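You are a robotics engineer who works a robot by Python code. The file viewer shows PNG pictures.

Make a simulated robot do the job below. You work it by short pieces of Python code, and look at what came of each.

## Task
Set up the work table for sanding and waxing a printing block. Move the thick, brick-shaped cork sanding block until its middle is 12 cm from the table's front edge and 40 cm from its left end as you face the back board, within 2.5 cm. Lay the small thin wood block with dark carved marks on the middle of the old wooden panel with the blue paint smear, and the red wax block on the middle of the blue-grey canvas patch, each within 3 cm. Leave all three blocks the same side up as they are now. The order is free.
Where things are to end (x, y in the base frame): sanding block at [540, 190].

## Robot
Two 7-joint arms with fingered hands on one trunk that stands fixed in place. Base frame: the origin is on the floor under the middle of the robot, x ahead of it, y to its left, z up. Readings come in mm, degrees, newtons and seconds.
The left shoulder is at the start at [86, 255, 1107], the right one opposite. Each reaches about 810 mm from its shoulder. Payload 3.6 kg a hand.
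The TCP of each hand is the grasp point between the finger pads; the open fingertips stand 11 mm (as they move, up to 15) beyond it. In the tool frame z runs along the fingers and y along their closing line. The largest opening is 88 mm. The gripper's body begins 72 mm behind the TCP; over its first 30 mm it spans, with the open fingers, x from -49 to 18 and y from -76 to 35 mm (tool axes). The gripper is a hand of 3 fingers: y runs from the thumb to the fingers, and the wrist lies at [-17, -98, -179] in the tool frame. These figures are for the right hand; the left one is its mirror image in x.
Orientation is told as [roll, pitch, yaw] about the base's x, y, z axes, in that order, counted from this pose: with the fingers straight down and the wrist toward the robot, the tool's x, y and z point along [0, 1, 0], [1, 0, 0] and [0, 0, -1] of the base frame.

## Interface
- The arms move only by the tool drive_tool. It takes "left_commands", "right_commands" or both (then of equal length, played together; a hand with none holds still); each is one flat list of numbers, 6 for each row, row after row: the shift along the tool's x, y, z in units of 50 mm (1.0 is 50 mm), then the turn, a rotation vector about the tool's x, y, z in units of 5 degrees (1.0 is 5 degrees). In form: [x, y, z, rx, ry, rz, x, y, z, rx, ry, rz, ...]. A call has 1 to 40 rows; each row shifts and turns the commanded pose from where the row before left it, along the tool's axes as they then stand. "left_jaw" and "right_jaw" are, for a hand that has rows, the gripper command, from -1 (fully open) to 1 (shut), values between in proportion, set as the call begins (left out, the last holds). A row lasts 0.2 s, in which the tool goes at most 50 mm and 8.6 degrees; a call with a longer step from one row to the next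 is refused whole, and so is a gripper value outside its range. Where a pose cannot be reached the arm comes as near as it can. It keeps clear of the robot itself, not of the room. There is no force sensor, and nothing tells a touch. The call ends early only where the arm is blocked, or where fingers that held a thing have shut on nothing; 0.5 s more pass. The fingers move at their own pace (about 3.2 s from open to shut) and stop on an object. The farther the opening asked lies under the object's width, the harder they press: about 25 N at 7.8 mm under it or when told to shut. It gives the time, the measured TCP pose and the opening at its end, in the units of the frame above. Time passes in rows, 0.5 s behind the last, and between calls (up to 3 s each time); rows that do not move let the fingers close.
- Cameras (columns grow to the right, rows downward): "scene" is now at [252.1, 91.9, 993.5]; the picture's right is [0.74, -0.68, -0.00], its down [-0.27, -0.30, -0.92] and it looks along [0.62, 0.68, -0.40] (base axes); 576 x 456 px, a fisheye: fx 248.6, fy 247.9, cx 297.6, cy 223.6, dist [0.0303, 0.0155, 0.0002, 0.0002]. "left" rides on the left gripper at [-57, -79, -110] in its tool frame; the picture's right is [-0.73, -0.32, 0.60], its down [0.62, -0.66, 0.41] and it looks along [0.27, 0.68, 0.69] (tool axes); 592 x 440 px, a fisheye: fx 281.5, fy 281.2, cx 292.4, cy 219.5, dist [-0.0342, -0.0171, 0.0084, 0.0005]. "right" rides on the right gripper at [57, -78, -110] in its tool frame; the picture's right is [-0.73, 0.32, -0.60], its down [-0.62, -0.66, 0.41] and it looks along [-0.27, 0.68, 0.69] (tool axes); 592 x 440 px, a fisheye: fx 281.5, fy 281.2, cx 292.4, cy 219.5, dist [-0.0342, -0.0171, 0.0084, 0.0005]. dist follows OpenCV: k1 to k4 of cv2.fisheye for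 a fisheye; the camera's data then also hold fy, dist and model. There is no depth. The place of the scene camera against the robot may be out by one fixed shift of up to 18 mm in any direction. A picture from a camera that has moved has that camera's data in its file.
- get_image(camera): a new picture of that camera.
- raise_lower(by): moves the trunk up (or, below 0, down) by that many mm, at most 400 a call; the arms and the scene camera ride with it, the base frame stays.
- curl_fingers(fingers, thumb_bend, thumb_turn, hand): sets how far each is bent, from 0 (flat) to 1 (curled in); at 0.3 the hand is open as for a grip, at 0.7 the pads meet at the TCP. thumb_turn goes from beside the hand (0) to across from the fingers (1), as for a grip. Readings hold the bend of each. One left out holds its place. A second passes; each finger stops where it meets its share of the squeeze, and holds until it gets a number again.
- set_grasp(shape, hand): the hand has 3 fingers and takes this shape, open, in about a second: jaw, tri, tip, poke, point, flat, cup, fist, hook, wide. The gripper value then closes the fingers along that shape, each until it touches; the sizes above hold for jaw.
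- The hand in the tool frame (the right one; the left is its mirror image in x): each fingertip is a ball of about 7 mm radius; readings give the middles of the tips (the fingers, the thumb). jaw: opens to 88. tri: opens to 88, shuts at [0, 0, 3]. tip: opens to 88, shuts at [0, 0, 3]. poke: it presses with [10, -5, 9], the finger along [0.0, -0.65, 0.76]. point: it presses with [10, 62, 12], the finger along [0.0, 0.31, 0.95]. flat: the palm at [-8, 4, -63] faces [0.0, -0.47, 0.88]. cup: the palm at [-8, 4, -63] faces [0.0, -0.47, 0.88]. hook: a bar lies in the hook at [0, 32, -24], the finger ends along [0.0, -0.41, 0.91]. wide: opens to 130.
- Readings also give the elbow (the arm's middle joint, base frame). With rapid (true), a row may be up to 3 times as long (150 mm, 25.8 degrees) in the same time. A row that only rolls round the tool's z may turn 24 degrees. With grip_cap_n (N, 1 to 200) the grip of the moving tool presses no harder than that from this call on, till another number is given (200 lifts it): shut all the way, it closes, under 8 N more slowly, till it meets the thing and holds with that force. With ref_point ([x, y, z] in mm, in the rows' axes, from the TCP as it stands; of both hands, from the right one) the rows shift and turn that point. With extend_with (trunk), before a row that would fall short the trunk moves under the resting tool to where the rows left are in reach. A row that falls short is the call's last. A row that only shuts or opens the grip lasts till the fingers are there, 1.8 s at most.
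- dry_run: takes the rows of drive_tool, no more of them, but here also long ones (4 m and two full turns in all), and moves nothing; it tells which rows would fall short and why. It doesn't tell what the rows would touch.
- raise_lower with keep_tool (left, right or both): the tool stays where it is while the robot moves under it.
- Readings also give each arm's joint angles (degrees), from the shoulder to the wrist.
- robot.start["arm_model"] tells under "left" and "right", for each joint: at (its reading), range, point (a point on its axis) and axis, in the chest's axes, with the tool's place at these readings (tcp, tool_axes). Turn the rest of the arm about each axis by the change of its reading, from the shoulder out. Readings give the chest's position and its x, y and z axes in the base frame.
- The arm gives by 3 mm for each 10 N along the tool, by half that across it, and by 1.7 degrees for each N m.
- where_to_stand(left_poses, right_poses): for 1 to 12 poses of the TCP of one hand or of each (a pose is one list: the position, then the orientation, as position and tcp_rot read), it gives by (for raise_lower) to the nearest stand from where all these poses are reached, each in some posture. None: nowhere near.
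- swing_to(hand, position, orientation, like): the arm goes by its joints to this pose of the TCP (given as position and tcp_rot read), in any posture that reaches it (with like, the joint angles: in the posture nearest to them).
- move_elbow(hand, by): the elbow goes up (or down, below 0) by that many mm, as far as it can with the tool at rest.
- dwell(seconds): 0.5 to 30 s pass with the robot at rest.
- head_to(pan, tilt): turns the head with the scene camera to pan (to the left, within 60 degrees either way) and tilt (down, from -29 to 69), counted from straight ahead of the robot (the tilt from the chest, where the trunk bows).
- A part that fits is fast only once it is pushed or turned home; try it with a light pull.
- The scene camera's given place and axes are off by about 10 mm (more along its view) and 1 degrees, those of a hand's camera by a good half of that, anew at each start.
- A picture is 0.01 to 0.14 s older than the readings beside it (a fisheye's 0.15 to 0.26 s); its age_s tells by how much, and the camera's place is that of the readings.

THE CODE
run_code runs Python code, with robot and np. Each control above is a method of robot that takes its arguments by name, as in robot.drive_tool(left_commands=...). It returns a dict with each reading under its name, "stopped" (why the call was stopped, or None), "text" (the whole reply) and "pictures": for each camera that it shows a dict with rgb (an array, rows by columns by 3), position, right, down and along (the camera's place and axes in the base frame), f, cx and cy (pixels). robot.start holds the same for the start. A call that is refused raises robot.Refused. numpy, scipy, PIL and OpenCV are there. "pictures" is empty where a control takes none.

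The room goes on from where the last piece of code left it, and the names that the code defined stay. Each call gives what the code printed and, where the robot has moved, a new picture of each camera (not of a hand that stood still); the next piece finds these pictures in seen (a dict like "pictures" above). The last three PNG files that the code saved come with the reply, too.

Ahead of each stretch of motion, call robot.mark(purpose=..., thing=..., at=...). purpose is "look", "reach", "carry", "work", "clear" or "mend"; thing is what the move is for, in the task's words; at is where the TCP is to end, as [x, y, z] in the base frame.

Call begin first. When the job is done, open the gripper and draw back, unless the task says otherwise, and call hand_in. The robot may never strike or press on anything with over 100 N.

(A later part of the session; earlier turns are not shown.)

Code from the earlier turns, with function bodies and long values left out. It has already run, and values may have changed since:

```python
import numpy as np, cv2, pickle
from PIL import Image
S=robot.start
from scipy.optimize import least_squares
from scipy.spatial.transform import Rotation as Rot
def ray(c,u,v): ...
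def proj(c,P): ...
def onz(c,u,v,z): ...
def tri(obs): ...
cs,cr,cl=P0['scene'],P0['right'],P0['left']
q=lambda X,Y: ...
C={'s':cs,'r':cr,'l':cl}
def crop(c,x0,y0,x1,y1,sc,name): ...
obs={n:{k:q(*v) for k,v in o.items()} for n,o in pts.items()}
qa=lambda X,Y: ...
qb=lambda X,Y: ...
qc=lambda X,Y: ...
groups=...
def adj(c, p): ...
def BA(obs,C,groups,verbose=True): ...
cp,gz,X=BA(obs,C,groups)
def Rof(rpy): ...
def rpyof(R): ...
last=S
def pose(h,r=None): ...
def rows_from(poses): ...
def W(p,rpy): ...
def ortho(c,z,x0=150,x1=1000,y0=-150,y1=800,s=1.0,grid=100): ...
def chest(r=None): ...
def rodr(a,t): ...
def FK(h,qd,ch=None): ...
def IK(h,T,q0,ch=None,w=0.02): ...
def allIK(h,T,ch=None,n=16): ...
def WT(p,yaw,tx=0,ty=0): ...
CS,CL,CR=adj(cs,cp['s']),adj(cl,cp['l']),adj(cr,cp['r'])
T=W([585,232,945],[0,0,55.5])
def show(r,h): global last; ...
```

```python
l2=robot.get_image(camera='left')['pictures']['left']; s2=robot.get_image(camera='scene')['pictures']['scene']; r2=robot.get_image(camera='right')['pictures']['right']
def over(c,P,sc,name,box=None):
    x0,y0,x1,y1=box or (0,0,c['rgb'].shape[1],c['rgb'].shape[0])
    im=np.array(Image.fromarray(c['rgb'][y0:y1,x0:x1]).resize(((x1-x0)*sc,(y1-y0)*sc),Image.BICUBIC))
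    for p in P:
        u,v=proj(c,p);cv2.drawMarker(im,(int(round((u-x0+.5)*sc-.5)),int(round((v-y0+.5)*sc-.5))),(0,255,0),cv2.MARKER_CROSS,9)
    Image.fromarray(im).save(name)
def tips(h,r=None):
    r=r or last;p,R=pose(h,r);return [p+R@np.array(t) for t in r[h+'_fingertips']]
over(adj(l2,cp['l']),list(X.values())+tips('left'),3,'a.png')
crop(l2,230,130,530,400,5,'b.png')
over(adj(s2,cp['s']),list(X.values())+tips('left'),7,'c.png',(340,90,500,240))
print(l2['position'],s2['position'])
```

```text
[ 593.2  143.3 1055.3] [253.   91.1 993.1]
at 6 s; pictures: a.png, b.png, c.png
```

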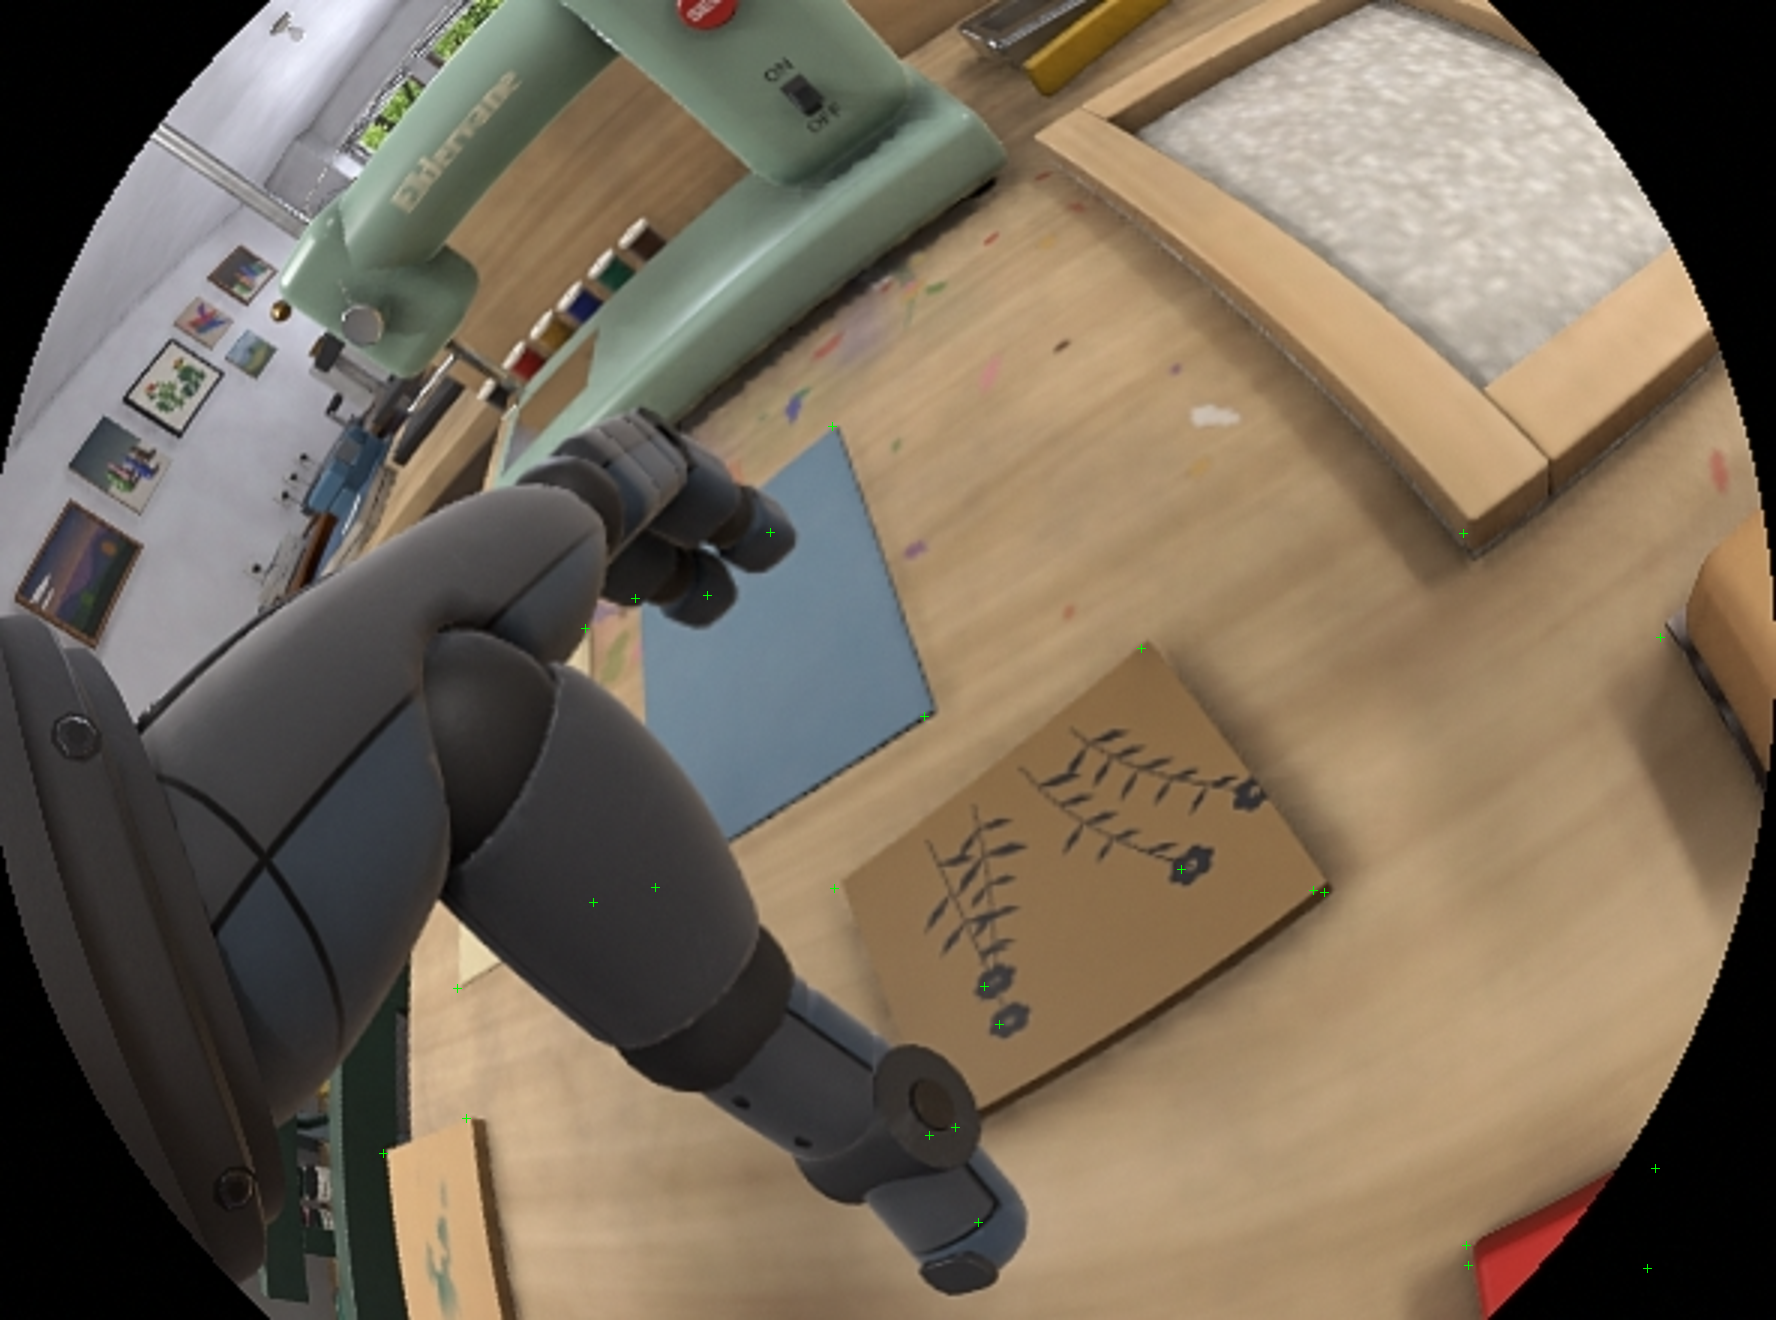

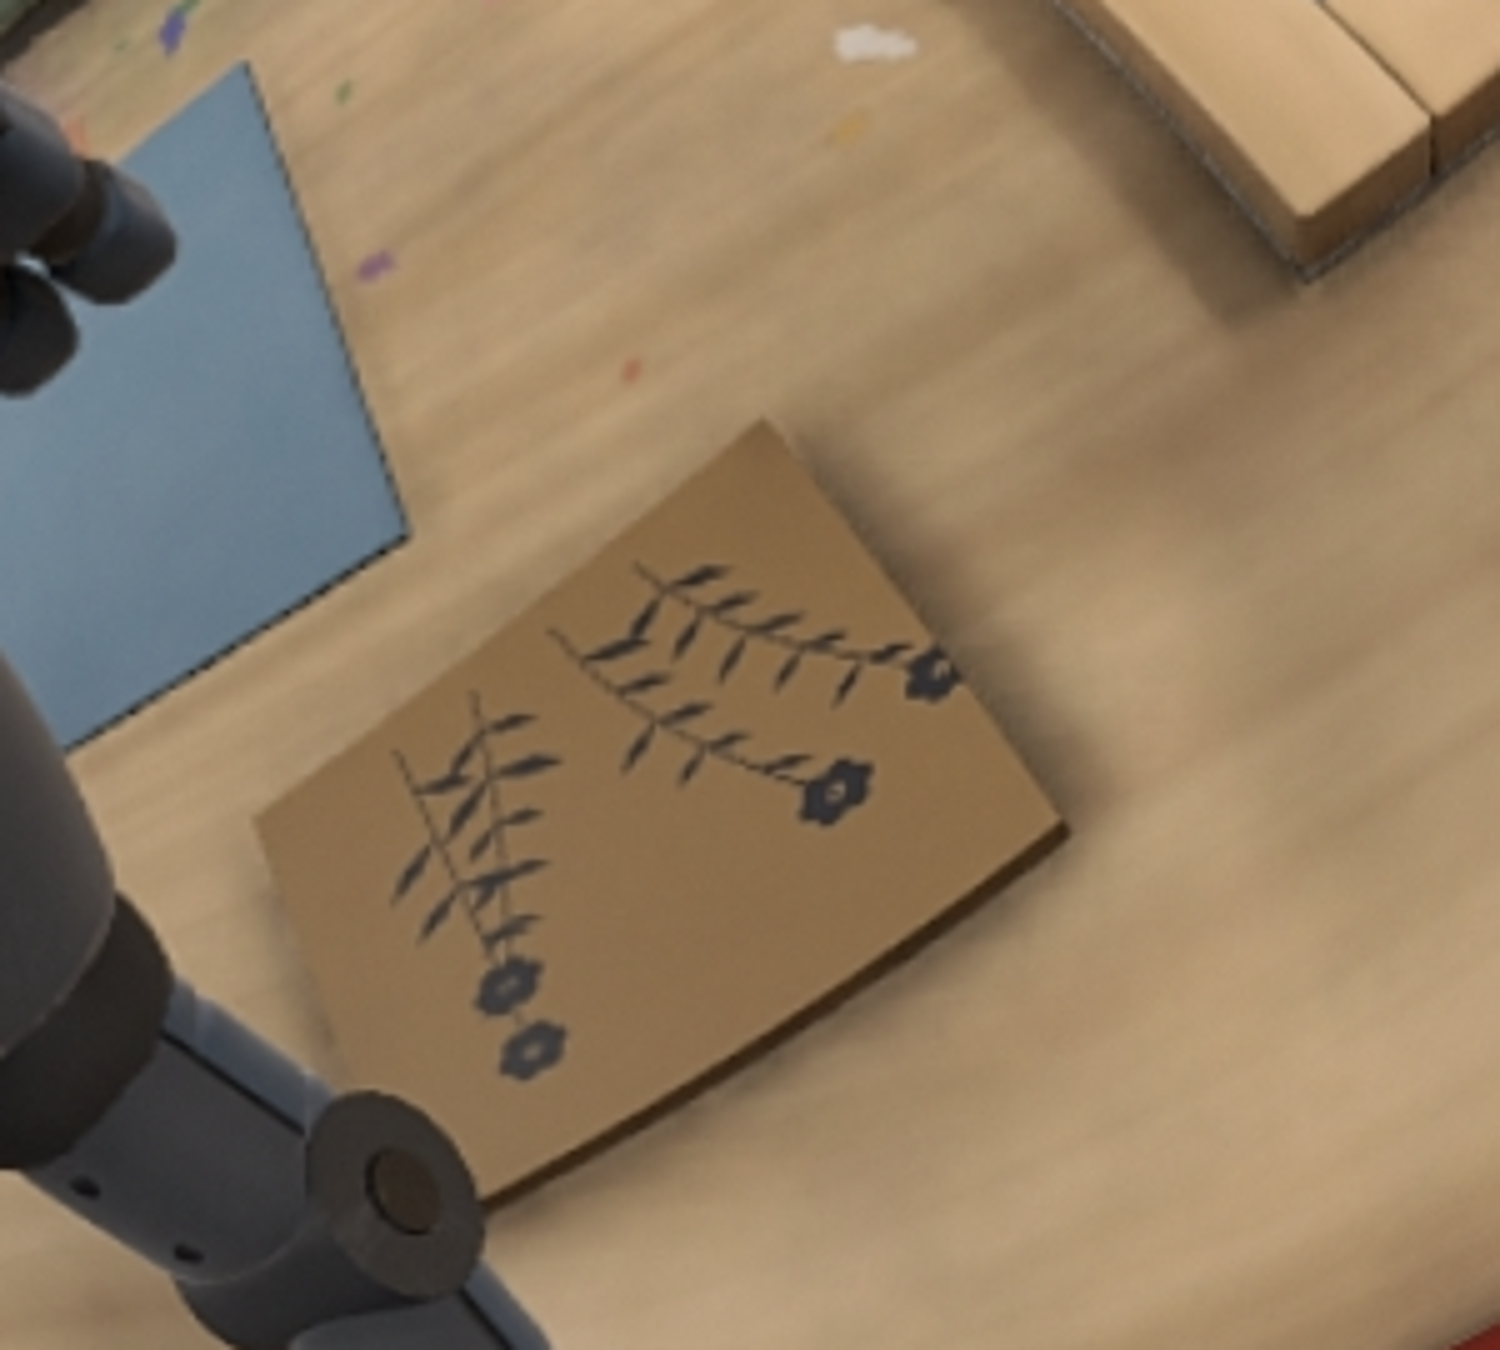

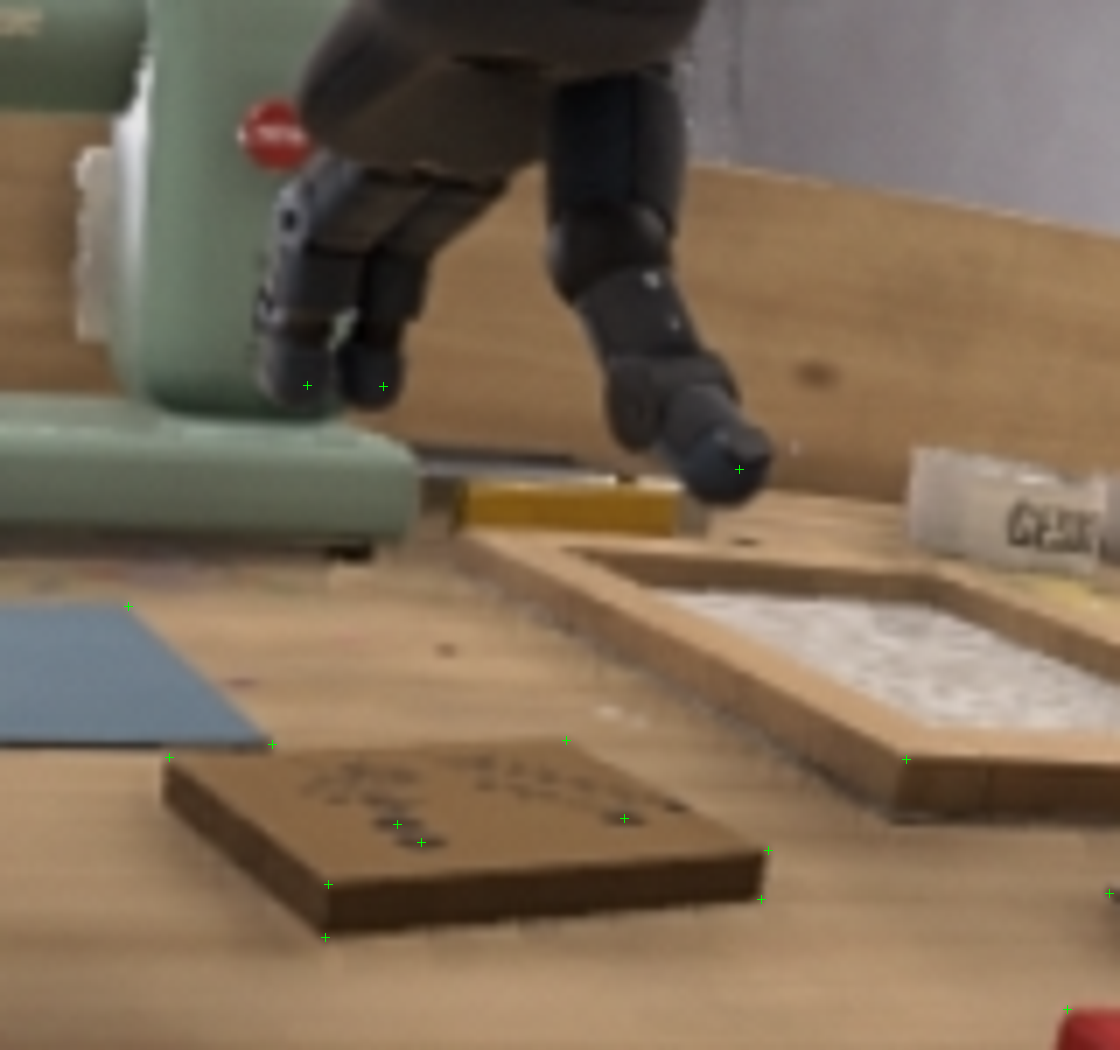

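```python
qd=lambda X,Y:(230+(X+.5)/5-.5,130+(Y+.5)/5-.5)
qe=lambda X,Y:(340+(X+.5)/7-.5,90+(Y+.5)/7-.5)
C['l2']=l2;C['s2']=s2
for n,v in dict(woodFR=qd(1063,818),woodFRb=qd(1072,833),woodBR=qd(765,415),woodBL=qd(252,820),dot1=qd(533,1050),dot2=qd(509,986),dot3=qd(836,792),blueFR=qd(410,535),blueBR=qd(246,60),frameFL=qd(1301,219),sandBLb=q(1666,622),panBR=q(473,1118),panBL=q(388,1151),yelFL=q(459,988)).items(): obs[n]['l2']=v
obs['purple']=dict(l2=qd(376,267),l=q(1077,527),r=q(423,183),s2=qe(238,683));groups['T'].append('purple')
obs['brown']=dict(l2=q(1062,346),l=q(1038,435),r=q(546,162),s2=qe(446,650));groups['T'].append('brown')
for n,v in dict(woodFR=qe(765,851),woodFL=qe(326,886),woodBL=qe(164,760),dot1=qe(419,842),dot2=qe(393,824),dot3=qe(622,819),frameFL=qe(903,759),woodFLb=qe(324,937)).items(): obs[n]['s2']=v
tp=tips('left')
known=[('s2',tp[0],qe(373,381),1.5),('s2',tp[1],qe(298,381),1.5),('s2',tp[2],qe(730,468),1.5),('l2',tp[0],q(764,538),2),('l2',tp[1],q(703,595),2),('l2',tp[2],q(975,1222),3)]
def BA2(obs,C,groups,known,verbose=True):
    names=list(obs); X0=np.array([tri([(C[k],*v) for k,v in obs[n].items()])[0] for n in names])
    gi={n:g for g,l in groups.items() for n in l}; gs=list(groups); ks=list(C); nk=6*len(ks)
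    g0=[np.mean([X0[names.index(n)][2] for n in groups[g]]) for g in gs]
    def unpack(x): return {k:x[i*6:i*6+6] for i,k in enumerate('srl')},dict(zip(gs,x[18:18+len(gs)])),x[18+len(gs):-nk].reshape(-1,3),dict(zip(ks,x[-nk:].reshape(-1,6)))
    def res(x):
        cp,gz,X,nz=unpack(x); r=[]
        CC={k:adj(C[k],cp[k[0]]+nz[k]) for k in C}
        for k in 'srl':
            sp,sr=(10,0.7) if k=='s' else (3.5,0.4)
            r+=list(cp[k][:3]/sp)+list(cp[k][3:]/sr)
        for k in ks: r+=list(nz[k][:3]/0.5)+list(nz[k][3:]/0.08)
        for n,P in zip(names,X):
            for k,v in obs[n].items(): r+=list((proj(CC[k],P)-v)/0.5)
            if n in gi: r.append((P[2]-gz[gi[n]])/0.5)
        for k,P,v,sg in known: r+=list((proj(CC[k],P)-v)/sg)
        r.append((gz['cloth']-gz['T']-1.5)/0.7)
        return np.array(r)
    s=least_squares(res,np.r_[np.zeros(18),g0,X0.ravel(),np.zeros(nk)],loss='soft_l1',f_scale=2,max_nfev=40)
    cp,gz,X,nz=unpack(s.x); cov=np.linalg.inv(s.jac.T@s.jac); sd=np.sqrt(np.diag(cov))
    print('cost',s.cost,len(s.fun)-len(s.x));print({k:v.round(2) for k,v in cp.items()});print({k:round(float(v),1) for k,v in gz.items()},sd[18].round(1))
    if verbose:
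        for i,(n,P) in enumerate(zip(names,X)): print(n,P.round(1),sd[18+len(gs)+3*i:][:3].round(1),max(np.abs(proj(adj(C[k],cp[k[0]]+nz[k]),P)-v).max() for k,v in obs[n].items()).round(1))
    return cp,gz,dict(zip(names,X))
cp,gz,X=BA2(obs,C,groups,known)
def rect(n):
    P=[X[n+k] for k in('FL','FR','BR','BL')];a=(P[1]-P[0]+P[2]-P[3])/2;b=(P[3]-P[0]+P[2]-P[1])/2
    print(n,np.mean(P,0).round(1),np.linalg.norm(a).round(1),np.linalg.norm(b).round(1),np.degrees(np.arctan2(a[1],a[0])).round(1),np.degrees(np.arctan2(b[1],b[0])).round(1))
for n in('wood','wax','blue'):rect(n)
print((X['panFR']+X['panBL'])/2,(X['sandBLb']+X['sandFRb'])/2)
```

```text
cost 41.76688196753041 184
{'s': array([-13.21,   3.29,   6.62,   0.51,  -0.02,   0.65]), 'r': array([ 0.23,  0.01,  3.12,  0.02,  0.38, -0.6 ]), 'l': array([ 0.89, -1.05, -1.86,  0.39,  0.05,  0.03])}
{'T': 861.4, 'cloth': 862.7, 'wood': 872.8, 'wax': 880.9, 'wax2': 879.8, 'pan': 867.4, 'frame': 878.9} 1.0
blueFL [534.6 394.9 862.7] [1.1 1.1 1.1] 1.0
blueFR [630.9 309.2 862.6] [0.8 0.9 1.1] 0.6
blueBR [739.  428.3 862.7] [1.3 1.3 1.1] 0.8
blueBL [640.5 512.6 862.8] [1.5 1.3 1.1] 0.3
woodFL [527.  238.9 872.6] [1.  0.9 1. ] 0.3
woodFR [618.9 177.6 872.9] [0.9 0.9 1. ] 0.4
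woodBR [663.7 243.  873. ] [0.9 0.9 1. ] 0.8
woodBL [572.2 304.6 872.6] [0.8 0.8 1. ] 0.7
yelFR [511.2 429.7 862.4] [1.1 1.1 1.1] 0.3
yelFL [414.6 514.9 862.9] [1.2 1.3 1.1] 0.5
yelBR [617.2 549.  862.5] [1.7 1.4 1.2] 0.5
panFR [274.3 326.4 867.3] [1.3 1.4 1.2] 0.5
panBR [376.  449.6 867.3] [1.2 1.2 1.2] 0.3
panBL [283.7 525.  867.7] [1.5 1.6 1.3] 0.8
frameFL [708.3 164.4 878.8] [1.2 1.  1.3] 0.6
frameFR [887.9  -4.1 879.1] [2.9 2.  1.4] 0.5
woodFLb [529.  239.  861.3] [1.  0.9 1.1] 0.5
woodFRb [619.  177.3 861.8] [0.9 0.9 1.1] 0.3
dot1 [561.9 236.  873. ] [0.8 0.8 1. ] 0.1
dot2 [568.6 244.7 872.8] [0.8 0.8 1. ] 0.3
dot3 [612.7 209.6 873. ] [0.8 0.9 1. ] 0.4
lab1 [545.9  88.2 880.9] [1.4 1.2 1.2] 0.4
lab2 [567.2  65.8 881. ] [1.5 1.2 1.2] 0.3
lab3 [555.1  54.7 880.8] [1.5 1.3 1.2] 0.4
lab4 [533.8  77.6 880.7] [1.4 1.2 1.2] 0.1
waxFL [513.5  68.3 879.7] [1.4 1.2 1.2] 0.5
waxFR [543.   36.3 879.9] [1.5 1.3 1.2] 0.2
waxBR [586.4  75.8 879.8] [1.5 1.2 1.2] 0.5
waxBL [557.4 106.7 879.9] [1.4 1.1 1.2] 0.4
waxFLb [514.8  67.1 861.5] [1.4 1.2 1.1] 0.1
waxBLb [557.2 106.5 861.2] [1.3 1.1 1.1] 0.5
sandFLb [657.8  59.3 861.3] [1.6 1.3 1.1] 0.3
sandBLb [702.4 106.1 861.3] [1.3 1.2 1.1] 0.7
sandFRb [727.8 -11.9 861.4] [2.5 1.7 1.1] 0.4
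purple [683.7 349.1 861.5] [0.9 1.  1.1] 0.4
brown [777.6 325.4 861.5] [1.3 1.2 1.1] 0.2
wood [595.4 241.  872.8] 110.4 79.5 -33.8 55.6
wax [550.1  71.8 879.8] 43.0 58.5 -47.1 41.8
blue [636.2 411.2 862.7] 129.3 159.6 -41.1 47.9
[278.98993024 425.72730906 867.49335835] [715.12542747  47.09973137 861.34115605]
at 6 s; pictures: none, as the robot has not moved
```

```python
def prof(c,p,R,x,s=6,extra=None):
    ys=np.arange(-100,100,1/s);zs=np.arange(-80,30,1/s);ZZ,YY=np.meshgrid(zs,ys,indexing='ij')
    P=p+np.stack([np.full_like(YY,x),YY,ZZ],-1)@R.T
    uv=proj(c,P).astype(np.float32);im=cv2.remap(c['rgb'],uv[...,0],uv[...,1],cv2.INTER_CUBIC)
    im=(255*(im/255.)**0.7).astype(np.uint8)
    for y in range(-100,100,10):
        for z in range(-80,30,10): cv2.circle(im,(int((y+100)*s),int((z+80)*s)),3 if y%50==0 and z%50==0 else 1,(0,255,0),-1)
    return im
a=prof(adj(cl,cp['l']),*pose('left',S),0);b=prof(adj(l2,cp['l']),*pose('left'),0)
Image.fromarray(np.vstack([a,b])).save('a.png')
```

```text
at 6 s; pictures: a.png
```

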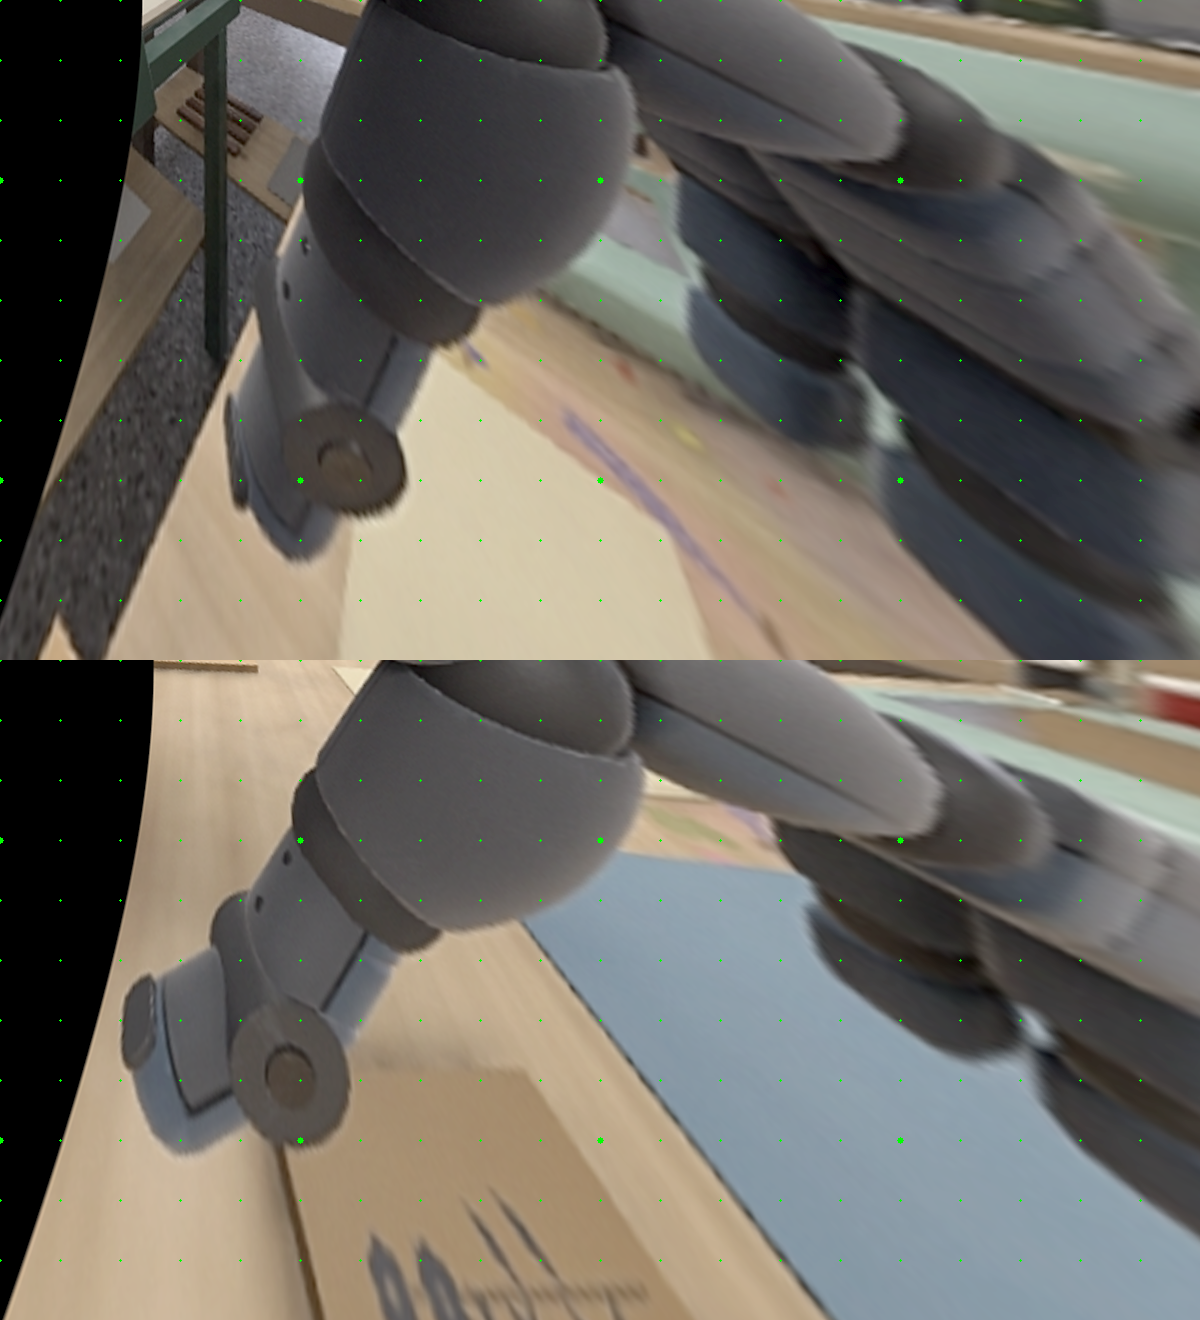

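```python
from scipy.spatial.transform import Slerp
from scipy.ndimage import gaussian_filter1d
def path(ps,step=35,turn=6.5,blend=18,ramp=2.0):
    # flowing path through the poses: corners rounded, eased at both ends
    L=[max(np.linalg.norm(b[0]-a[0]),np.degrees(Rot.from_matrix(a[1].T@b[1]).magnitude())*step/turn,1e-3) for a,b in zip(ps[:-1],ps[1:])]
    s=np.r_[0,np.cumsum(L)];N=max(int(s[-1])+1,5);u=np.linspace(0,s[-1],N)
    P=np.stack([np.interp(u,s,[p[0][i] for p in ps]) for i in range(3)],1)
    Q=Slerp(s,Rot.from_matrix([p[1] for p in ps]))(np.clip(u,0,s[-1])).as_quat()
    for i in range(1,N):
        if Q[i]@Q[i-1]<0:Q[i]*=-1
    A=np.c_[P,Q]
    if len(ps)>2 and blend:
        E=np.r_[2*A[0]-A[:0:-1],A,2*A[-1]-A[-2::-1]];A=gaussian_filter1d(E,blend,axis=0,mode='nearest')[N-1:2*N-1]
    n=max(2,int(np.ceil(s[-1]/step+ramp)));t=np.arange(n)+.5
    v=np.minimum(1,np.minimum(t,n-t)/ramp);c=np.r_[0,np.cumsum(v)];c=c/c[-1]*s[-1]
    B=np.stack([np.interp(c,u,A[:,i]) for i in range(7)],1)
    out=[(b[:3],Rot.from_quat(b[3:]).as_matrix()) for b in B];out[0]=ps[0];out[-1]=ps[-1]
    return out
def go(h,wps,jaw=None,dry=False,cap=None,**k):
    rows=rows_from(path([pose(h)]+wps,**k));a={h+'_commands':rows}
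    t=robot.dry_run(**a)['text']
    if dry or 'every row is in reach' not in t:
        print(len(rows)//6,'rows;',t);return False
    if jaw is not None:a[h+'_jaw']=jaw
    if cap is not None:a['grip_cap_n']=cap
    r=robot.drive_tool(**a);show(r,h);return r['stopped'] is None
go('left',[WT([595.4,241,900],56,-1.2),WT([595.4,241,873.5],56,-1.2)],jaw=-0.52,step=16,blend=8)
l3=robot.get_image(camera='left')['pictures']['left']; s3=robot.get_image(camera='scene')['pictures']['scene']; r3=robot.get_image(camera='right')['pictures']['right']
WP=[X['wood'+k] for k in('FL','FR','BR','BL')]
over(adj(l3,cp['l']),WP+tips('left'),3,'a.png');over(adj(s3,cp['s']),WP+tips('left'),8,'b.png',(340,140,480,240));over(adj(r3,cp['r']),WP+tips('left'),7,'c.png',(60,30,230,170))
```

```text
stopped None t 8.1
  position [595.6, 241.7, 873.0]
  tcp_rot [0.0, -1.1, 55.8]
  gripper_width 98.3
  bend [0.27, 0.13, 0.98]
  fingertips [[-9.8, 55.6, 1.1], [9.7, 55.6, 1.4], [0.1, -57.6, -2.2]]
  joint angles [100.2, 33.2, -100.2, 95.3, 55.7, -98.5, 118.6]
  elbow [359.6, 403.0, 1106.4]
  chest [71.6, 1.0, 1109.3]
at 8 s; pictures: scene, left, a.png, b.png, c.png
```

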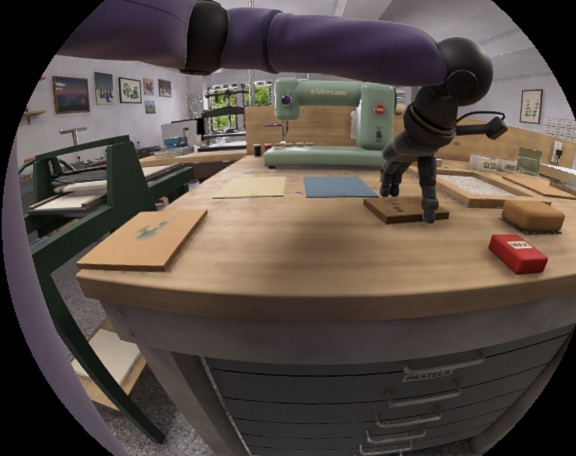

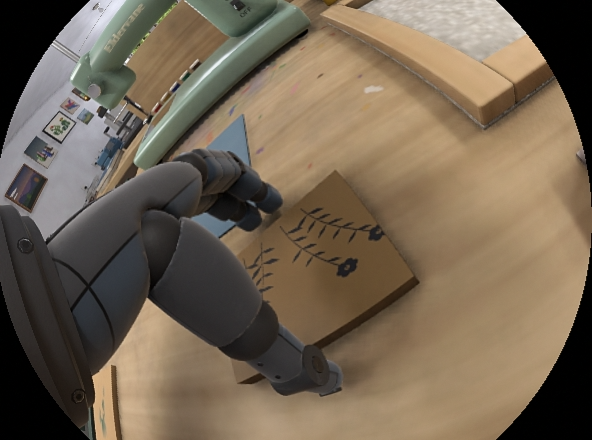

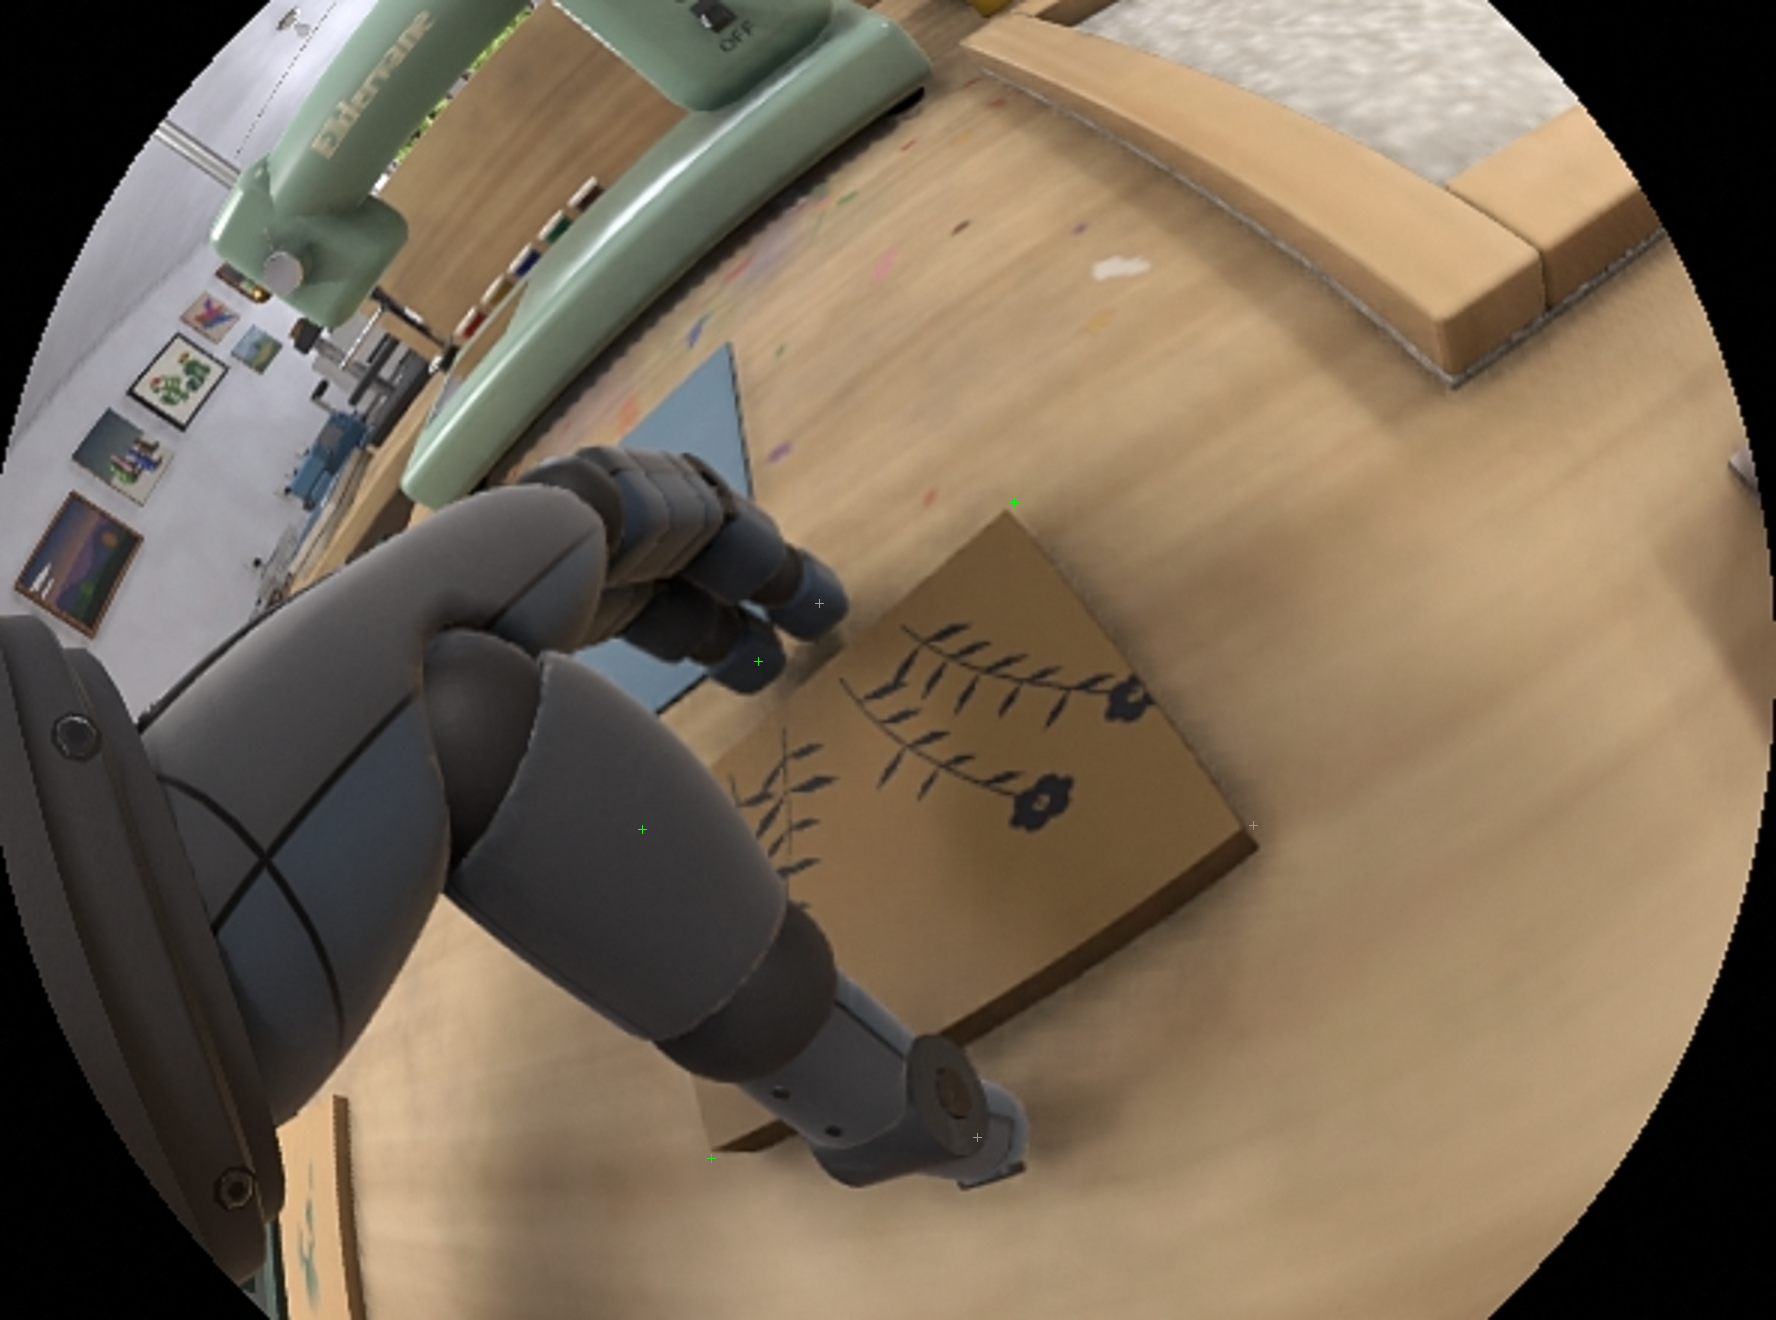

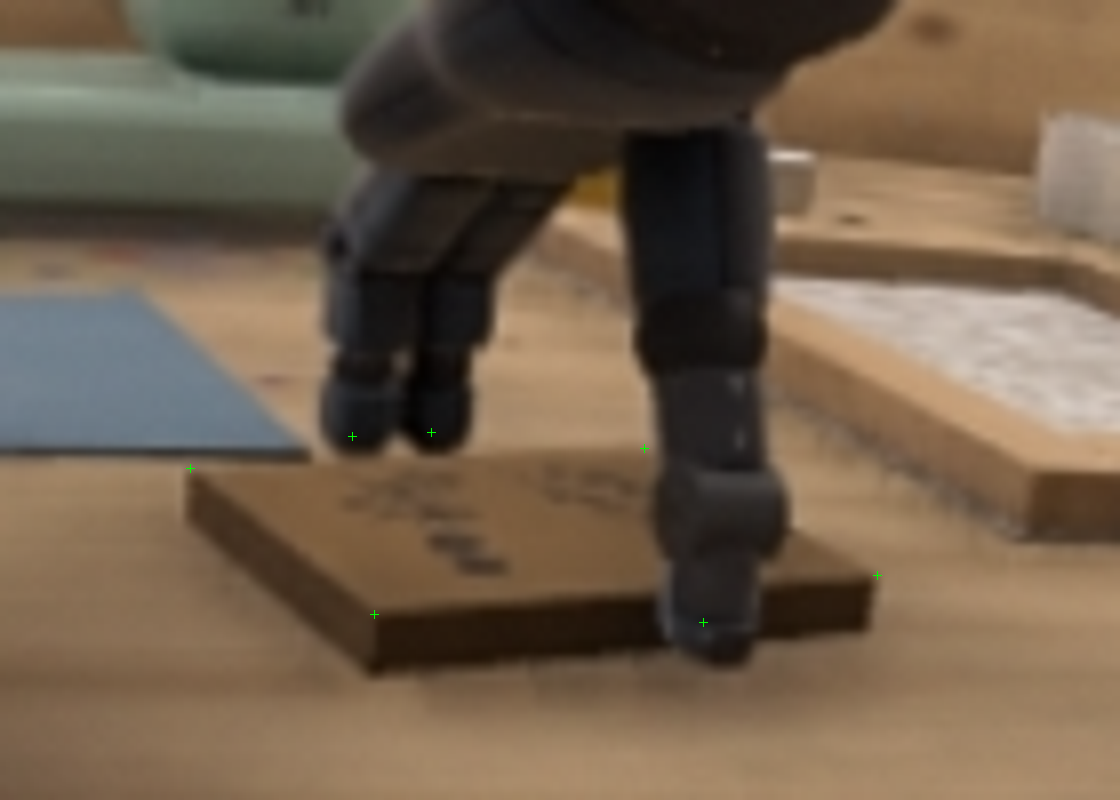

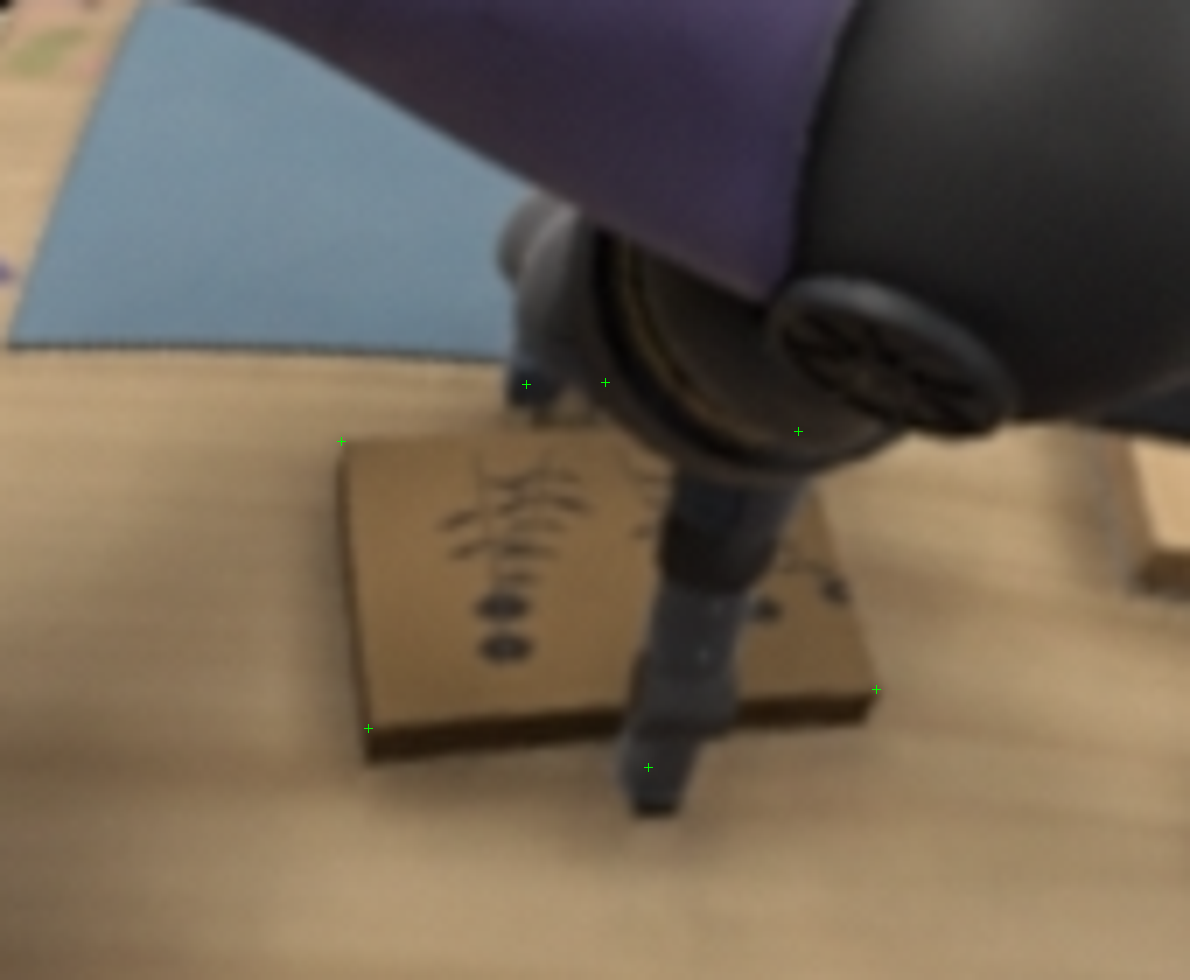

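```python
C['l3']=l3;C['s3']=s3
qf=lambda X,Y:(340+(X+.5)/8-.5,140+(Y+.5)/8-.5)
for n,v in dict(woodFR=q(1243,826),woodFRb=q(1259,847),woodBR=q(1006,508),woodFL=q(710,1151),dot3=q(1042,802),blueBR=q(729,341),frameFL=q(1442,320),purple=q(779,452),brown=q(960,228),panBR=q(334,1095),sandBLb=q(1729,462)).items(): obs[n]['l3']=v
for n,v in dict(woodFR=qf(873,576),woodFL=qf(375,616),woodBL=qf(187,472),dot1=qf(480,566),dot2=qf(450,545),frameFL=qf(1031,471),woodFLb=qf(372,674)).items(): obs[n]['s3']=v
tp=tips('left')
known+=[('s3',tp[0],qf(438,423),1.5),('s3',tp[1],qf(355,425),1.5),('s3',tp[2],qf(712,622),1.5)]
cp,gz,X=BA2(obs,C,groups,known,False)
for n in('wood','wax','blue'):rect(n)
print((X['panFR']+X['panBL'])/2,(X['sandBLb']+X['sandFRb'])/2)
def pnp(c,Pl,uv,T0,free=6):
    def f(x):
        R=Rot.from_rotvec(np.radians(x[3:])).as_matrix()
        return (proj(c,T0+x[:3]+np.array(Pl)@R.T)-np.array(uv)).ravel()
    s=least_squares(f,np.zeros(6));return T0+s.x[:3],s.x[3:],np.abs(s.fun).max()
wc=np.mean([X['wood'+k] for k in('FL','FR','BR','BL')],0)
nn=['woodFR','woodFRb','woodBR','woodFL','dot3']
print(pnp(adj(l3,cp['l']),[X[n]-wc for n in nn],[obs[n]['l3'] for n in nn],wc),np.round(tp,1))
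```

```text
cost 50.94536174433657 226
{'s': array([-13.51,   3.69,   6.04,   0.5 ,  -0.08,   0.67]), 'r': array([ 0.45,  0.21,  3.12,  0.02,  0.3 , -0.67]), 'l': array([ 1.35, -0.99, -2.46,  0.32,  0.  , -0.01])}
{'T': 860.7, 'cloth': 862.1, 'wood': 872.2, 'wax': 880.2, 'wax2': 879.2, 'pan': 867.2, 'frame': 878.0} 0.9
wood [595.2 241.5 872.1] 110.3 79.3 -33.9 56.0
wax [550.   71.8 879.2] 43.0 58.6 -47.0 41.9
blue [635.6 411.8 862.1] 129.4 159.6 -41.1 48.0
[277.92624593 425.6931074  867.29418562] [715.0556394   47.44971272 860.63562303]
(array([594.91637055, 242.59912618, 871.56014339]), array([0.77486884, 0.14792919, 0.14034049]), np.float64(0.15524950134698656)) [[635.  282.2 873. ]
 [618.8 293.2 872.7]
 [563.1 194.1 874.1]]
at 8 s; pictures: none, as the robot has not moved
```

```python
r=robot.drive_tool(left_commands=[0,0,0.8/50,0,0,0]+[0]*6*4,left_jaw=1,grip_cap_n=16);show(r,'left');print(np.round(tips('left'),1))
l4=robot.get_image(camera='left')['pictures']['left']; s4=robot.get_image(camera='scene')['pictures']['scene']
WP=[X['wood'+k] for k in('FL','FR','BR','BL')]
over(adj(l4,cp['l']),WP+tips('left'),4,'a.png',(180,140,460,420));over(adj(s4,cp['s']),WP+tips('left'),8,'b.png',(340,140,480,240))
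```

```text
stopped None t 10.2
  position [595.8, 241.3, 873.2]
  tcp_rot [-0.1, -1.1, 56.1]
  gripper_width 76.7
  bend [0.36, 0.34, 0.98]
  fingertips [[-9.9, 44.1, 4.0], [9.9, 44.7, 3.7], [0.3, -45.6, 3.4]]
  joint angles [100.2, 33.4, -100.2, 95.5, 55.7, -98.4, 118.6]
  elbow [361.3, 404.7, 1103.0]
  chest [71.6, 1.0, 1109.3]
[[628.7 272.4 870.1]
 [612.6 284.  870.3]
 [570.2 203.7 868.9]]
at 10 s; pictures: scene, left, a.png, b.png
```

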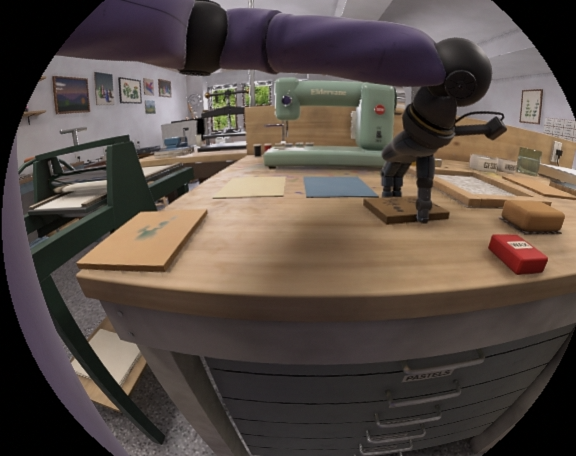

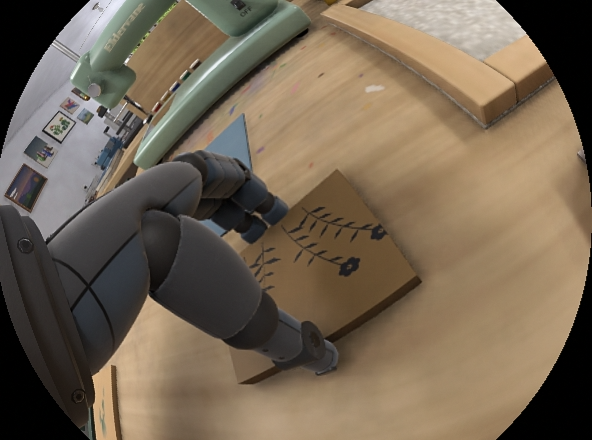

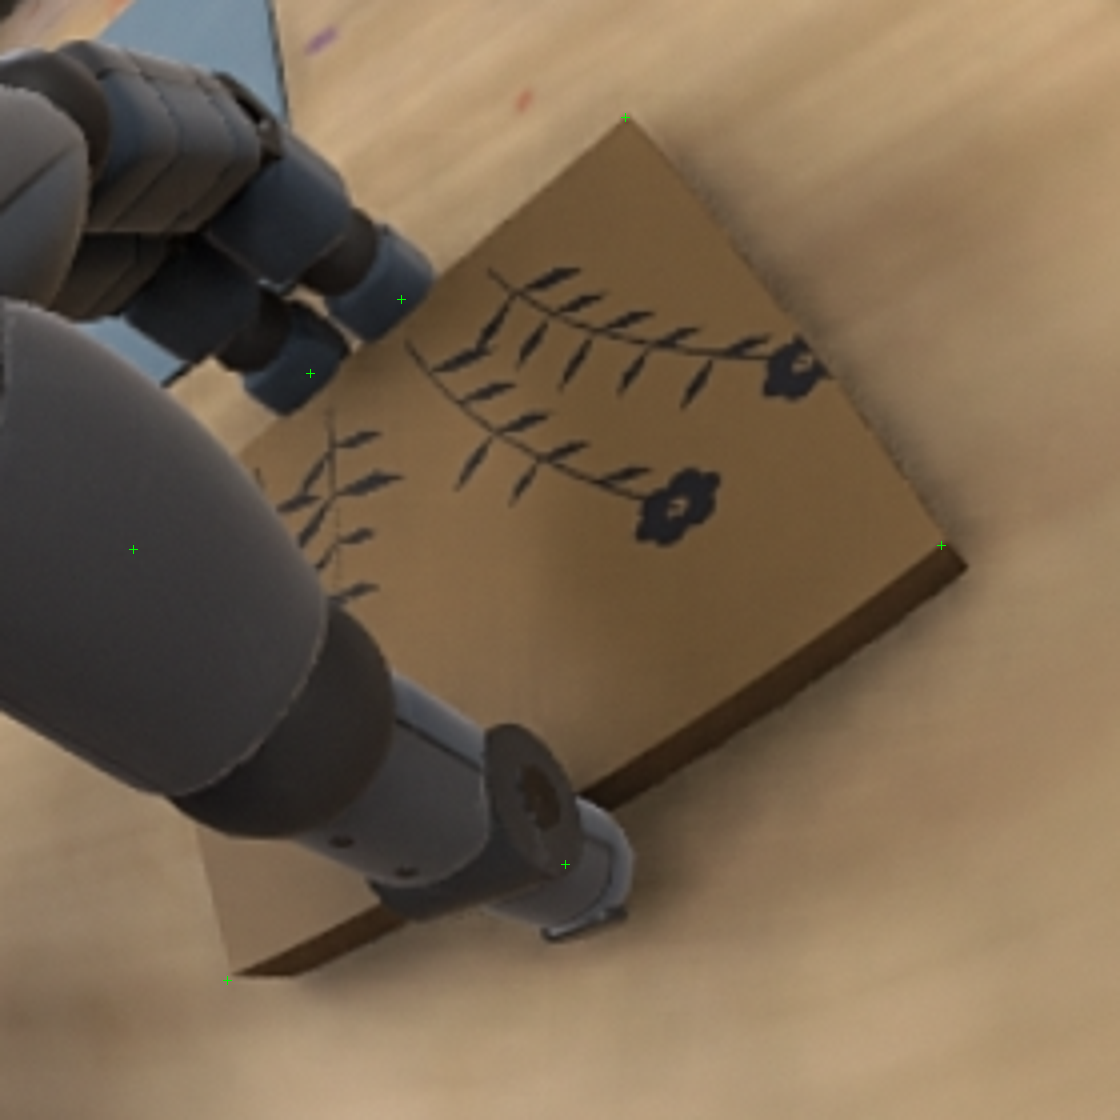

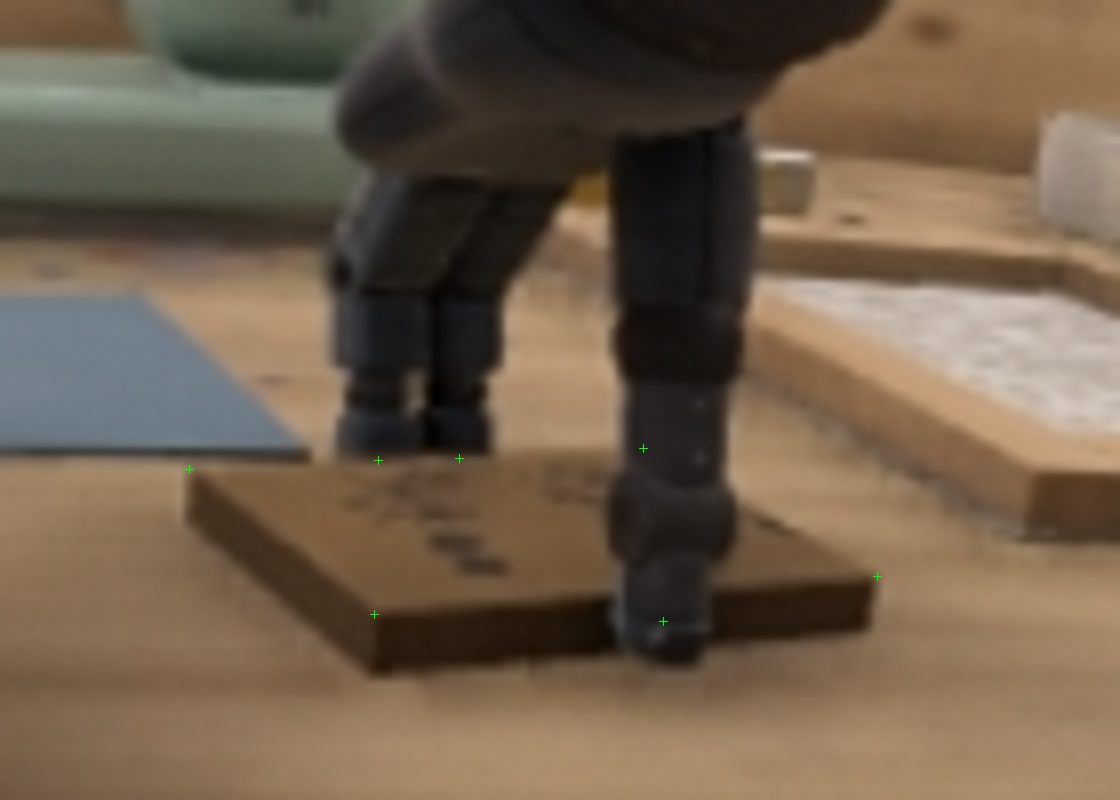

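```python
gw=pose('left')
robot.mark(purpose='carry',thing='small thin wood block with dark carved marks',at=[278,426,880])
go('left',[WT([593,243,905],55,-1.2)],step=12,ramp=1.5)
l5=robot.get_image(camera='left')['pictures']['left']; s5=robot.get_image(camera='scene')['pictures']['scene']
def held(h,g,P):
    p,R=pose(h);return [p+R@g[1].T@(x-g[0]) for x in P]
over(adj(l5,cp['l']),held('left',gw,WP)+tips('left'),4,'a.png',(180,140,460,420));over(adj(s5,cp['s']),held('left',gw,WP)+tips('left'),8,'b.png',(340,140,480,240))
go('left',[WT([560,285,925],42,-1.2),WT([400,410,930],-10,-1.2),WT([290,426,925],-39.3,-1.2),WT([278,426,905],-39.3,-1.2)],dry=True)
```

```text
stopped None t 11.7
  position [592.3, 241.0, 905.0]
  tcp_rot [-0.1, -1.4, 55.0]
  gripper_width 76.7
  bend [0.36, 0.34, 0.98]
  fingertips [[-9.9, 44.1, 4.0], [9.9, 44.7, 3.7], [0.3, -45.6, 3.4]]
  joint angles [102.9, 34.6, -98.2, 97.8, 57.3, -101.2, 116.6]
  elbow [358.6, 410.7, 1117.6]
  chest [71.7, 1.1, 1109.2]
18 rows; every row is in reach
left fingertips at the last pose, as now bent (base frame): [[306.0, 392.0, 902.0], [319.0, 407.0, 902.0], [243.0, 457.0, 902.0]]
at 12 s; pictures: scene, left, a.png, b.png
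```

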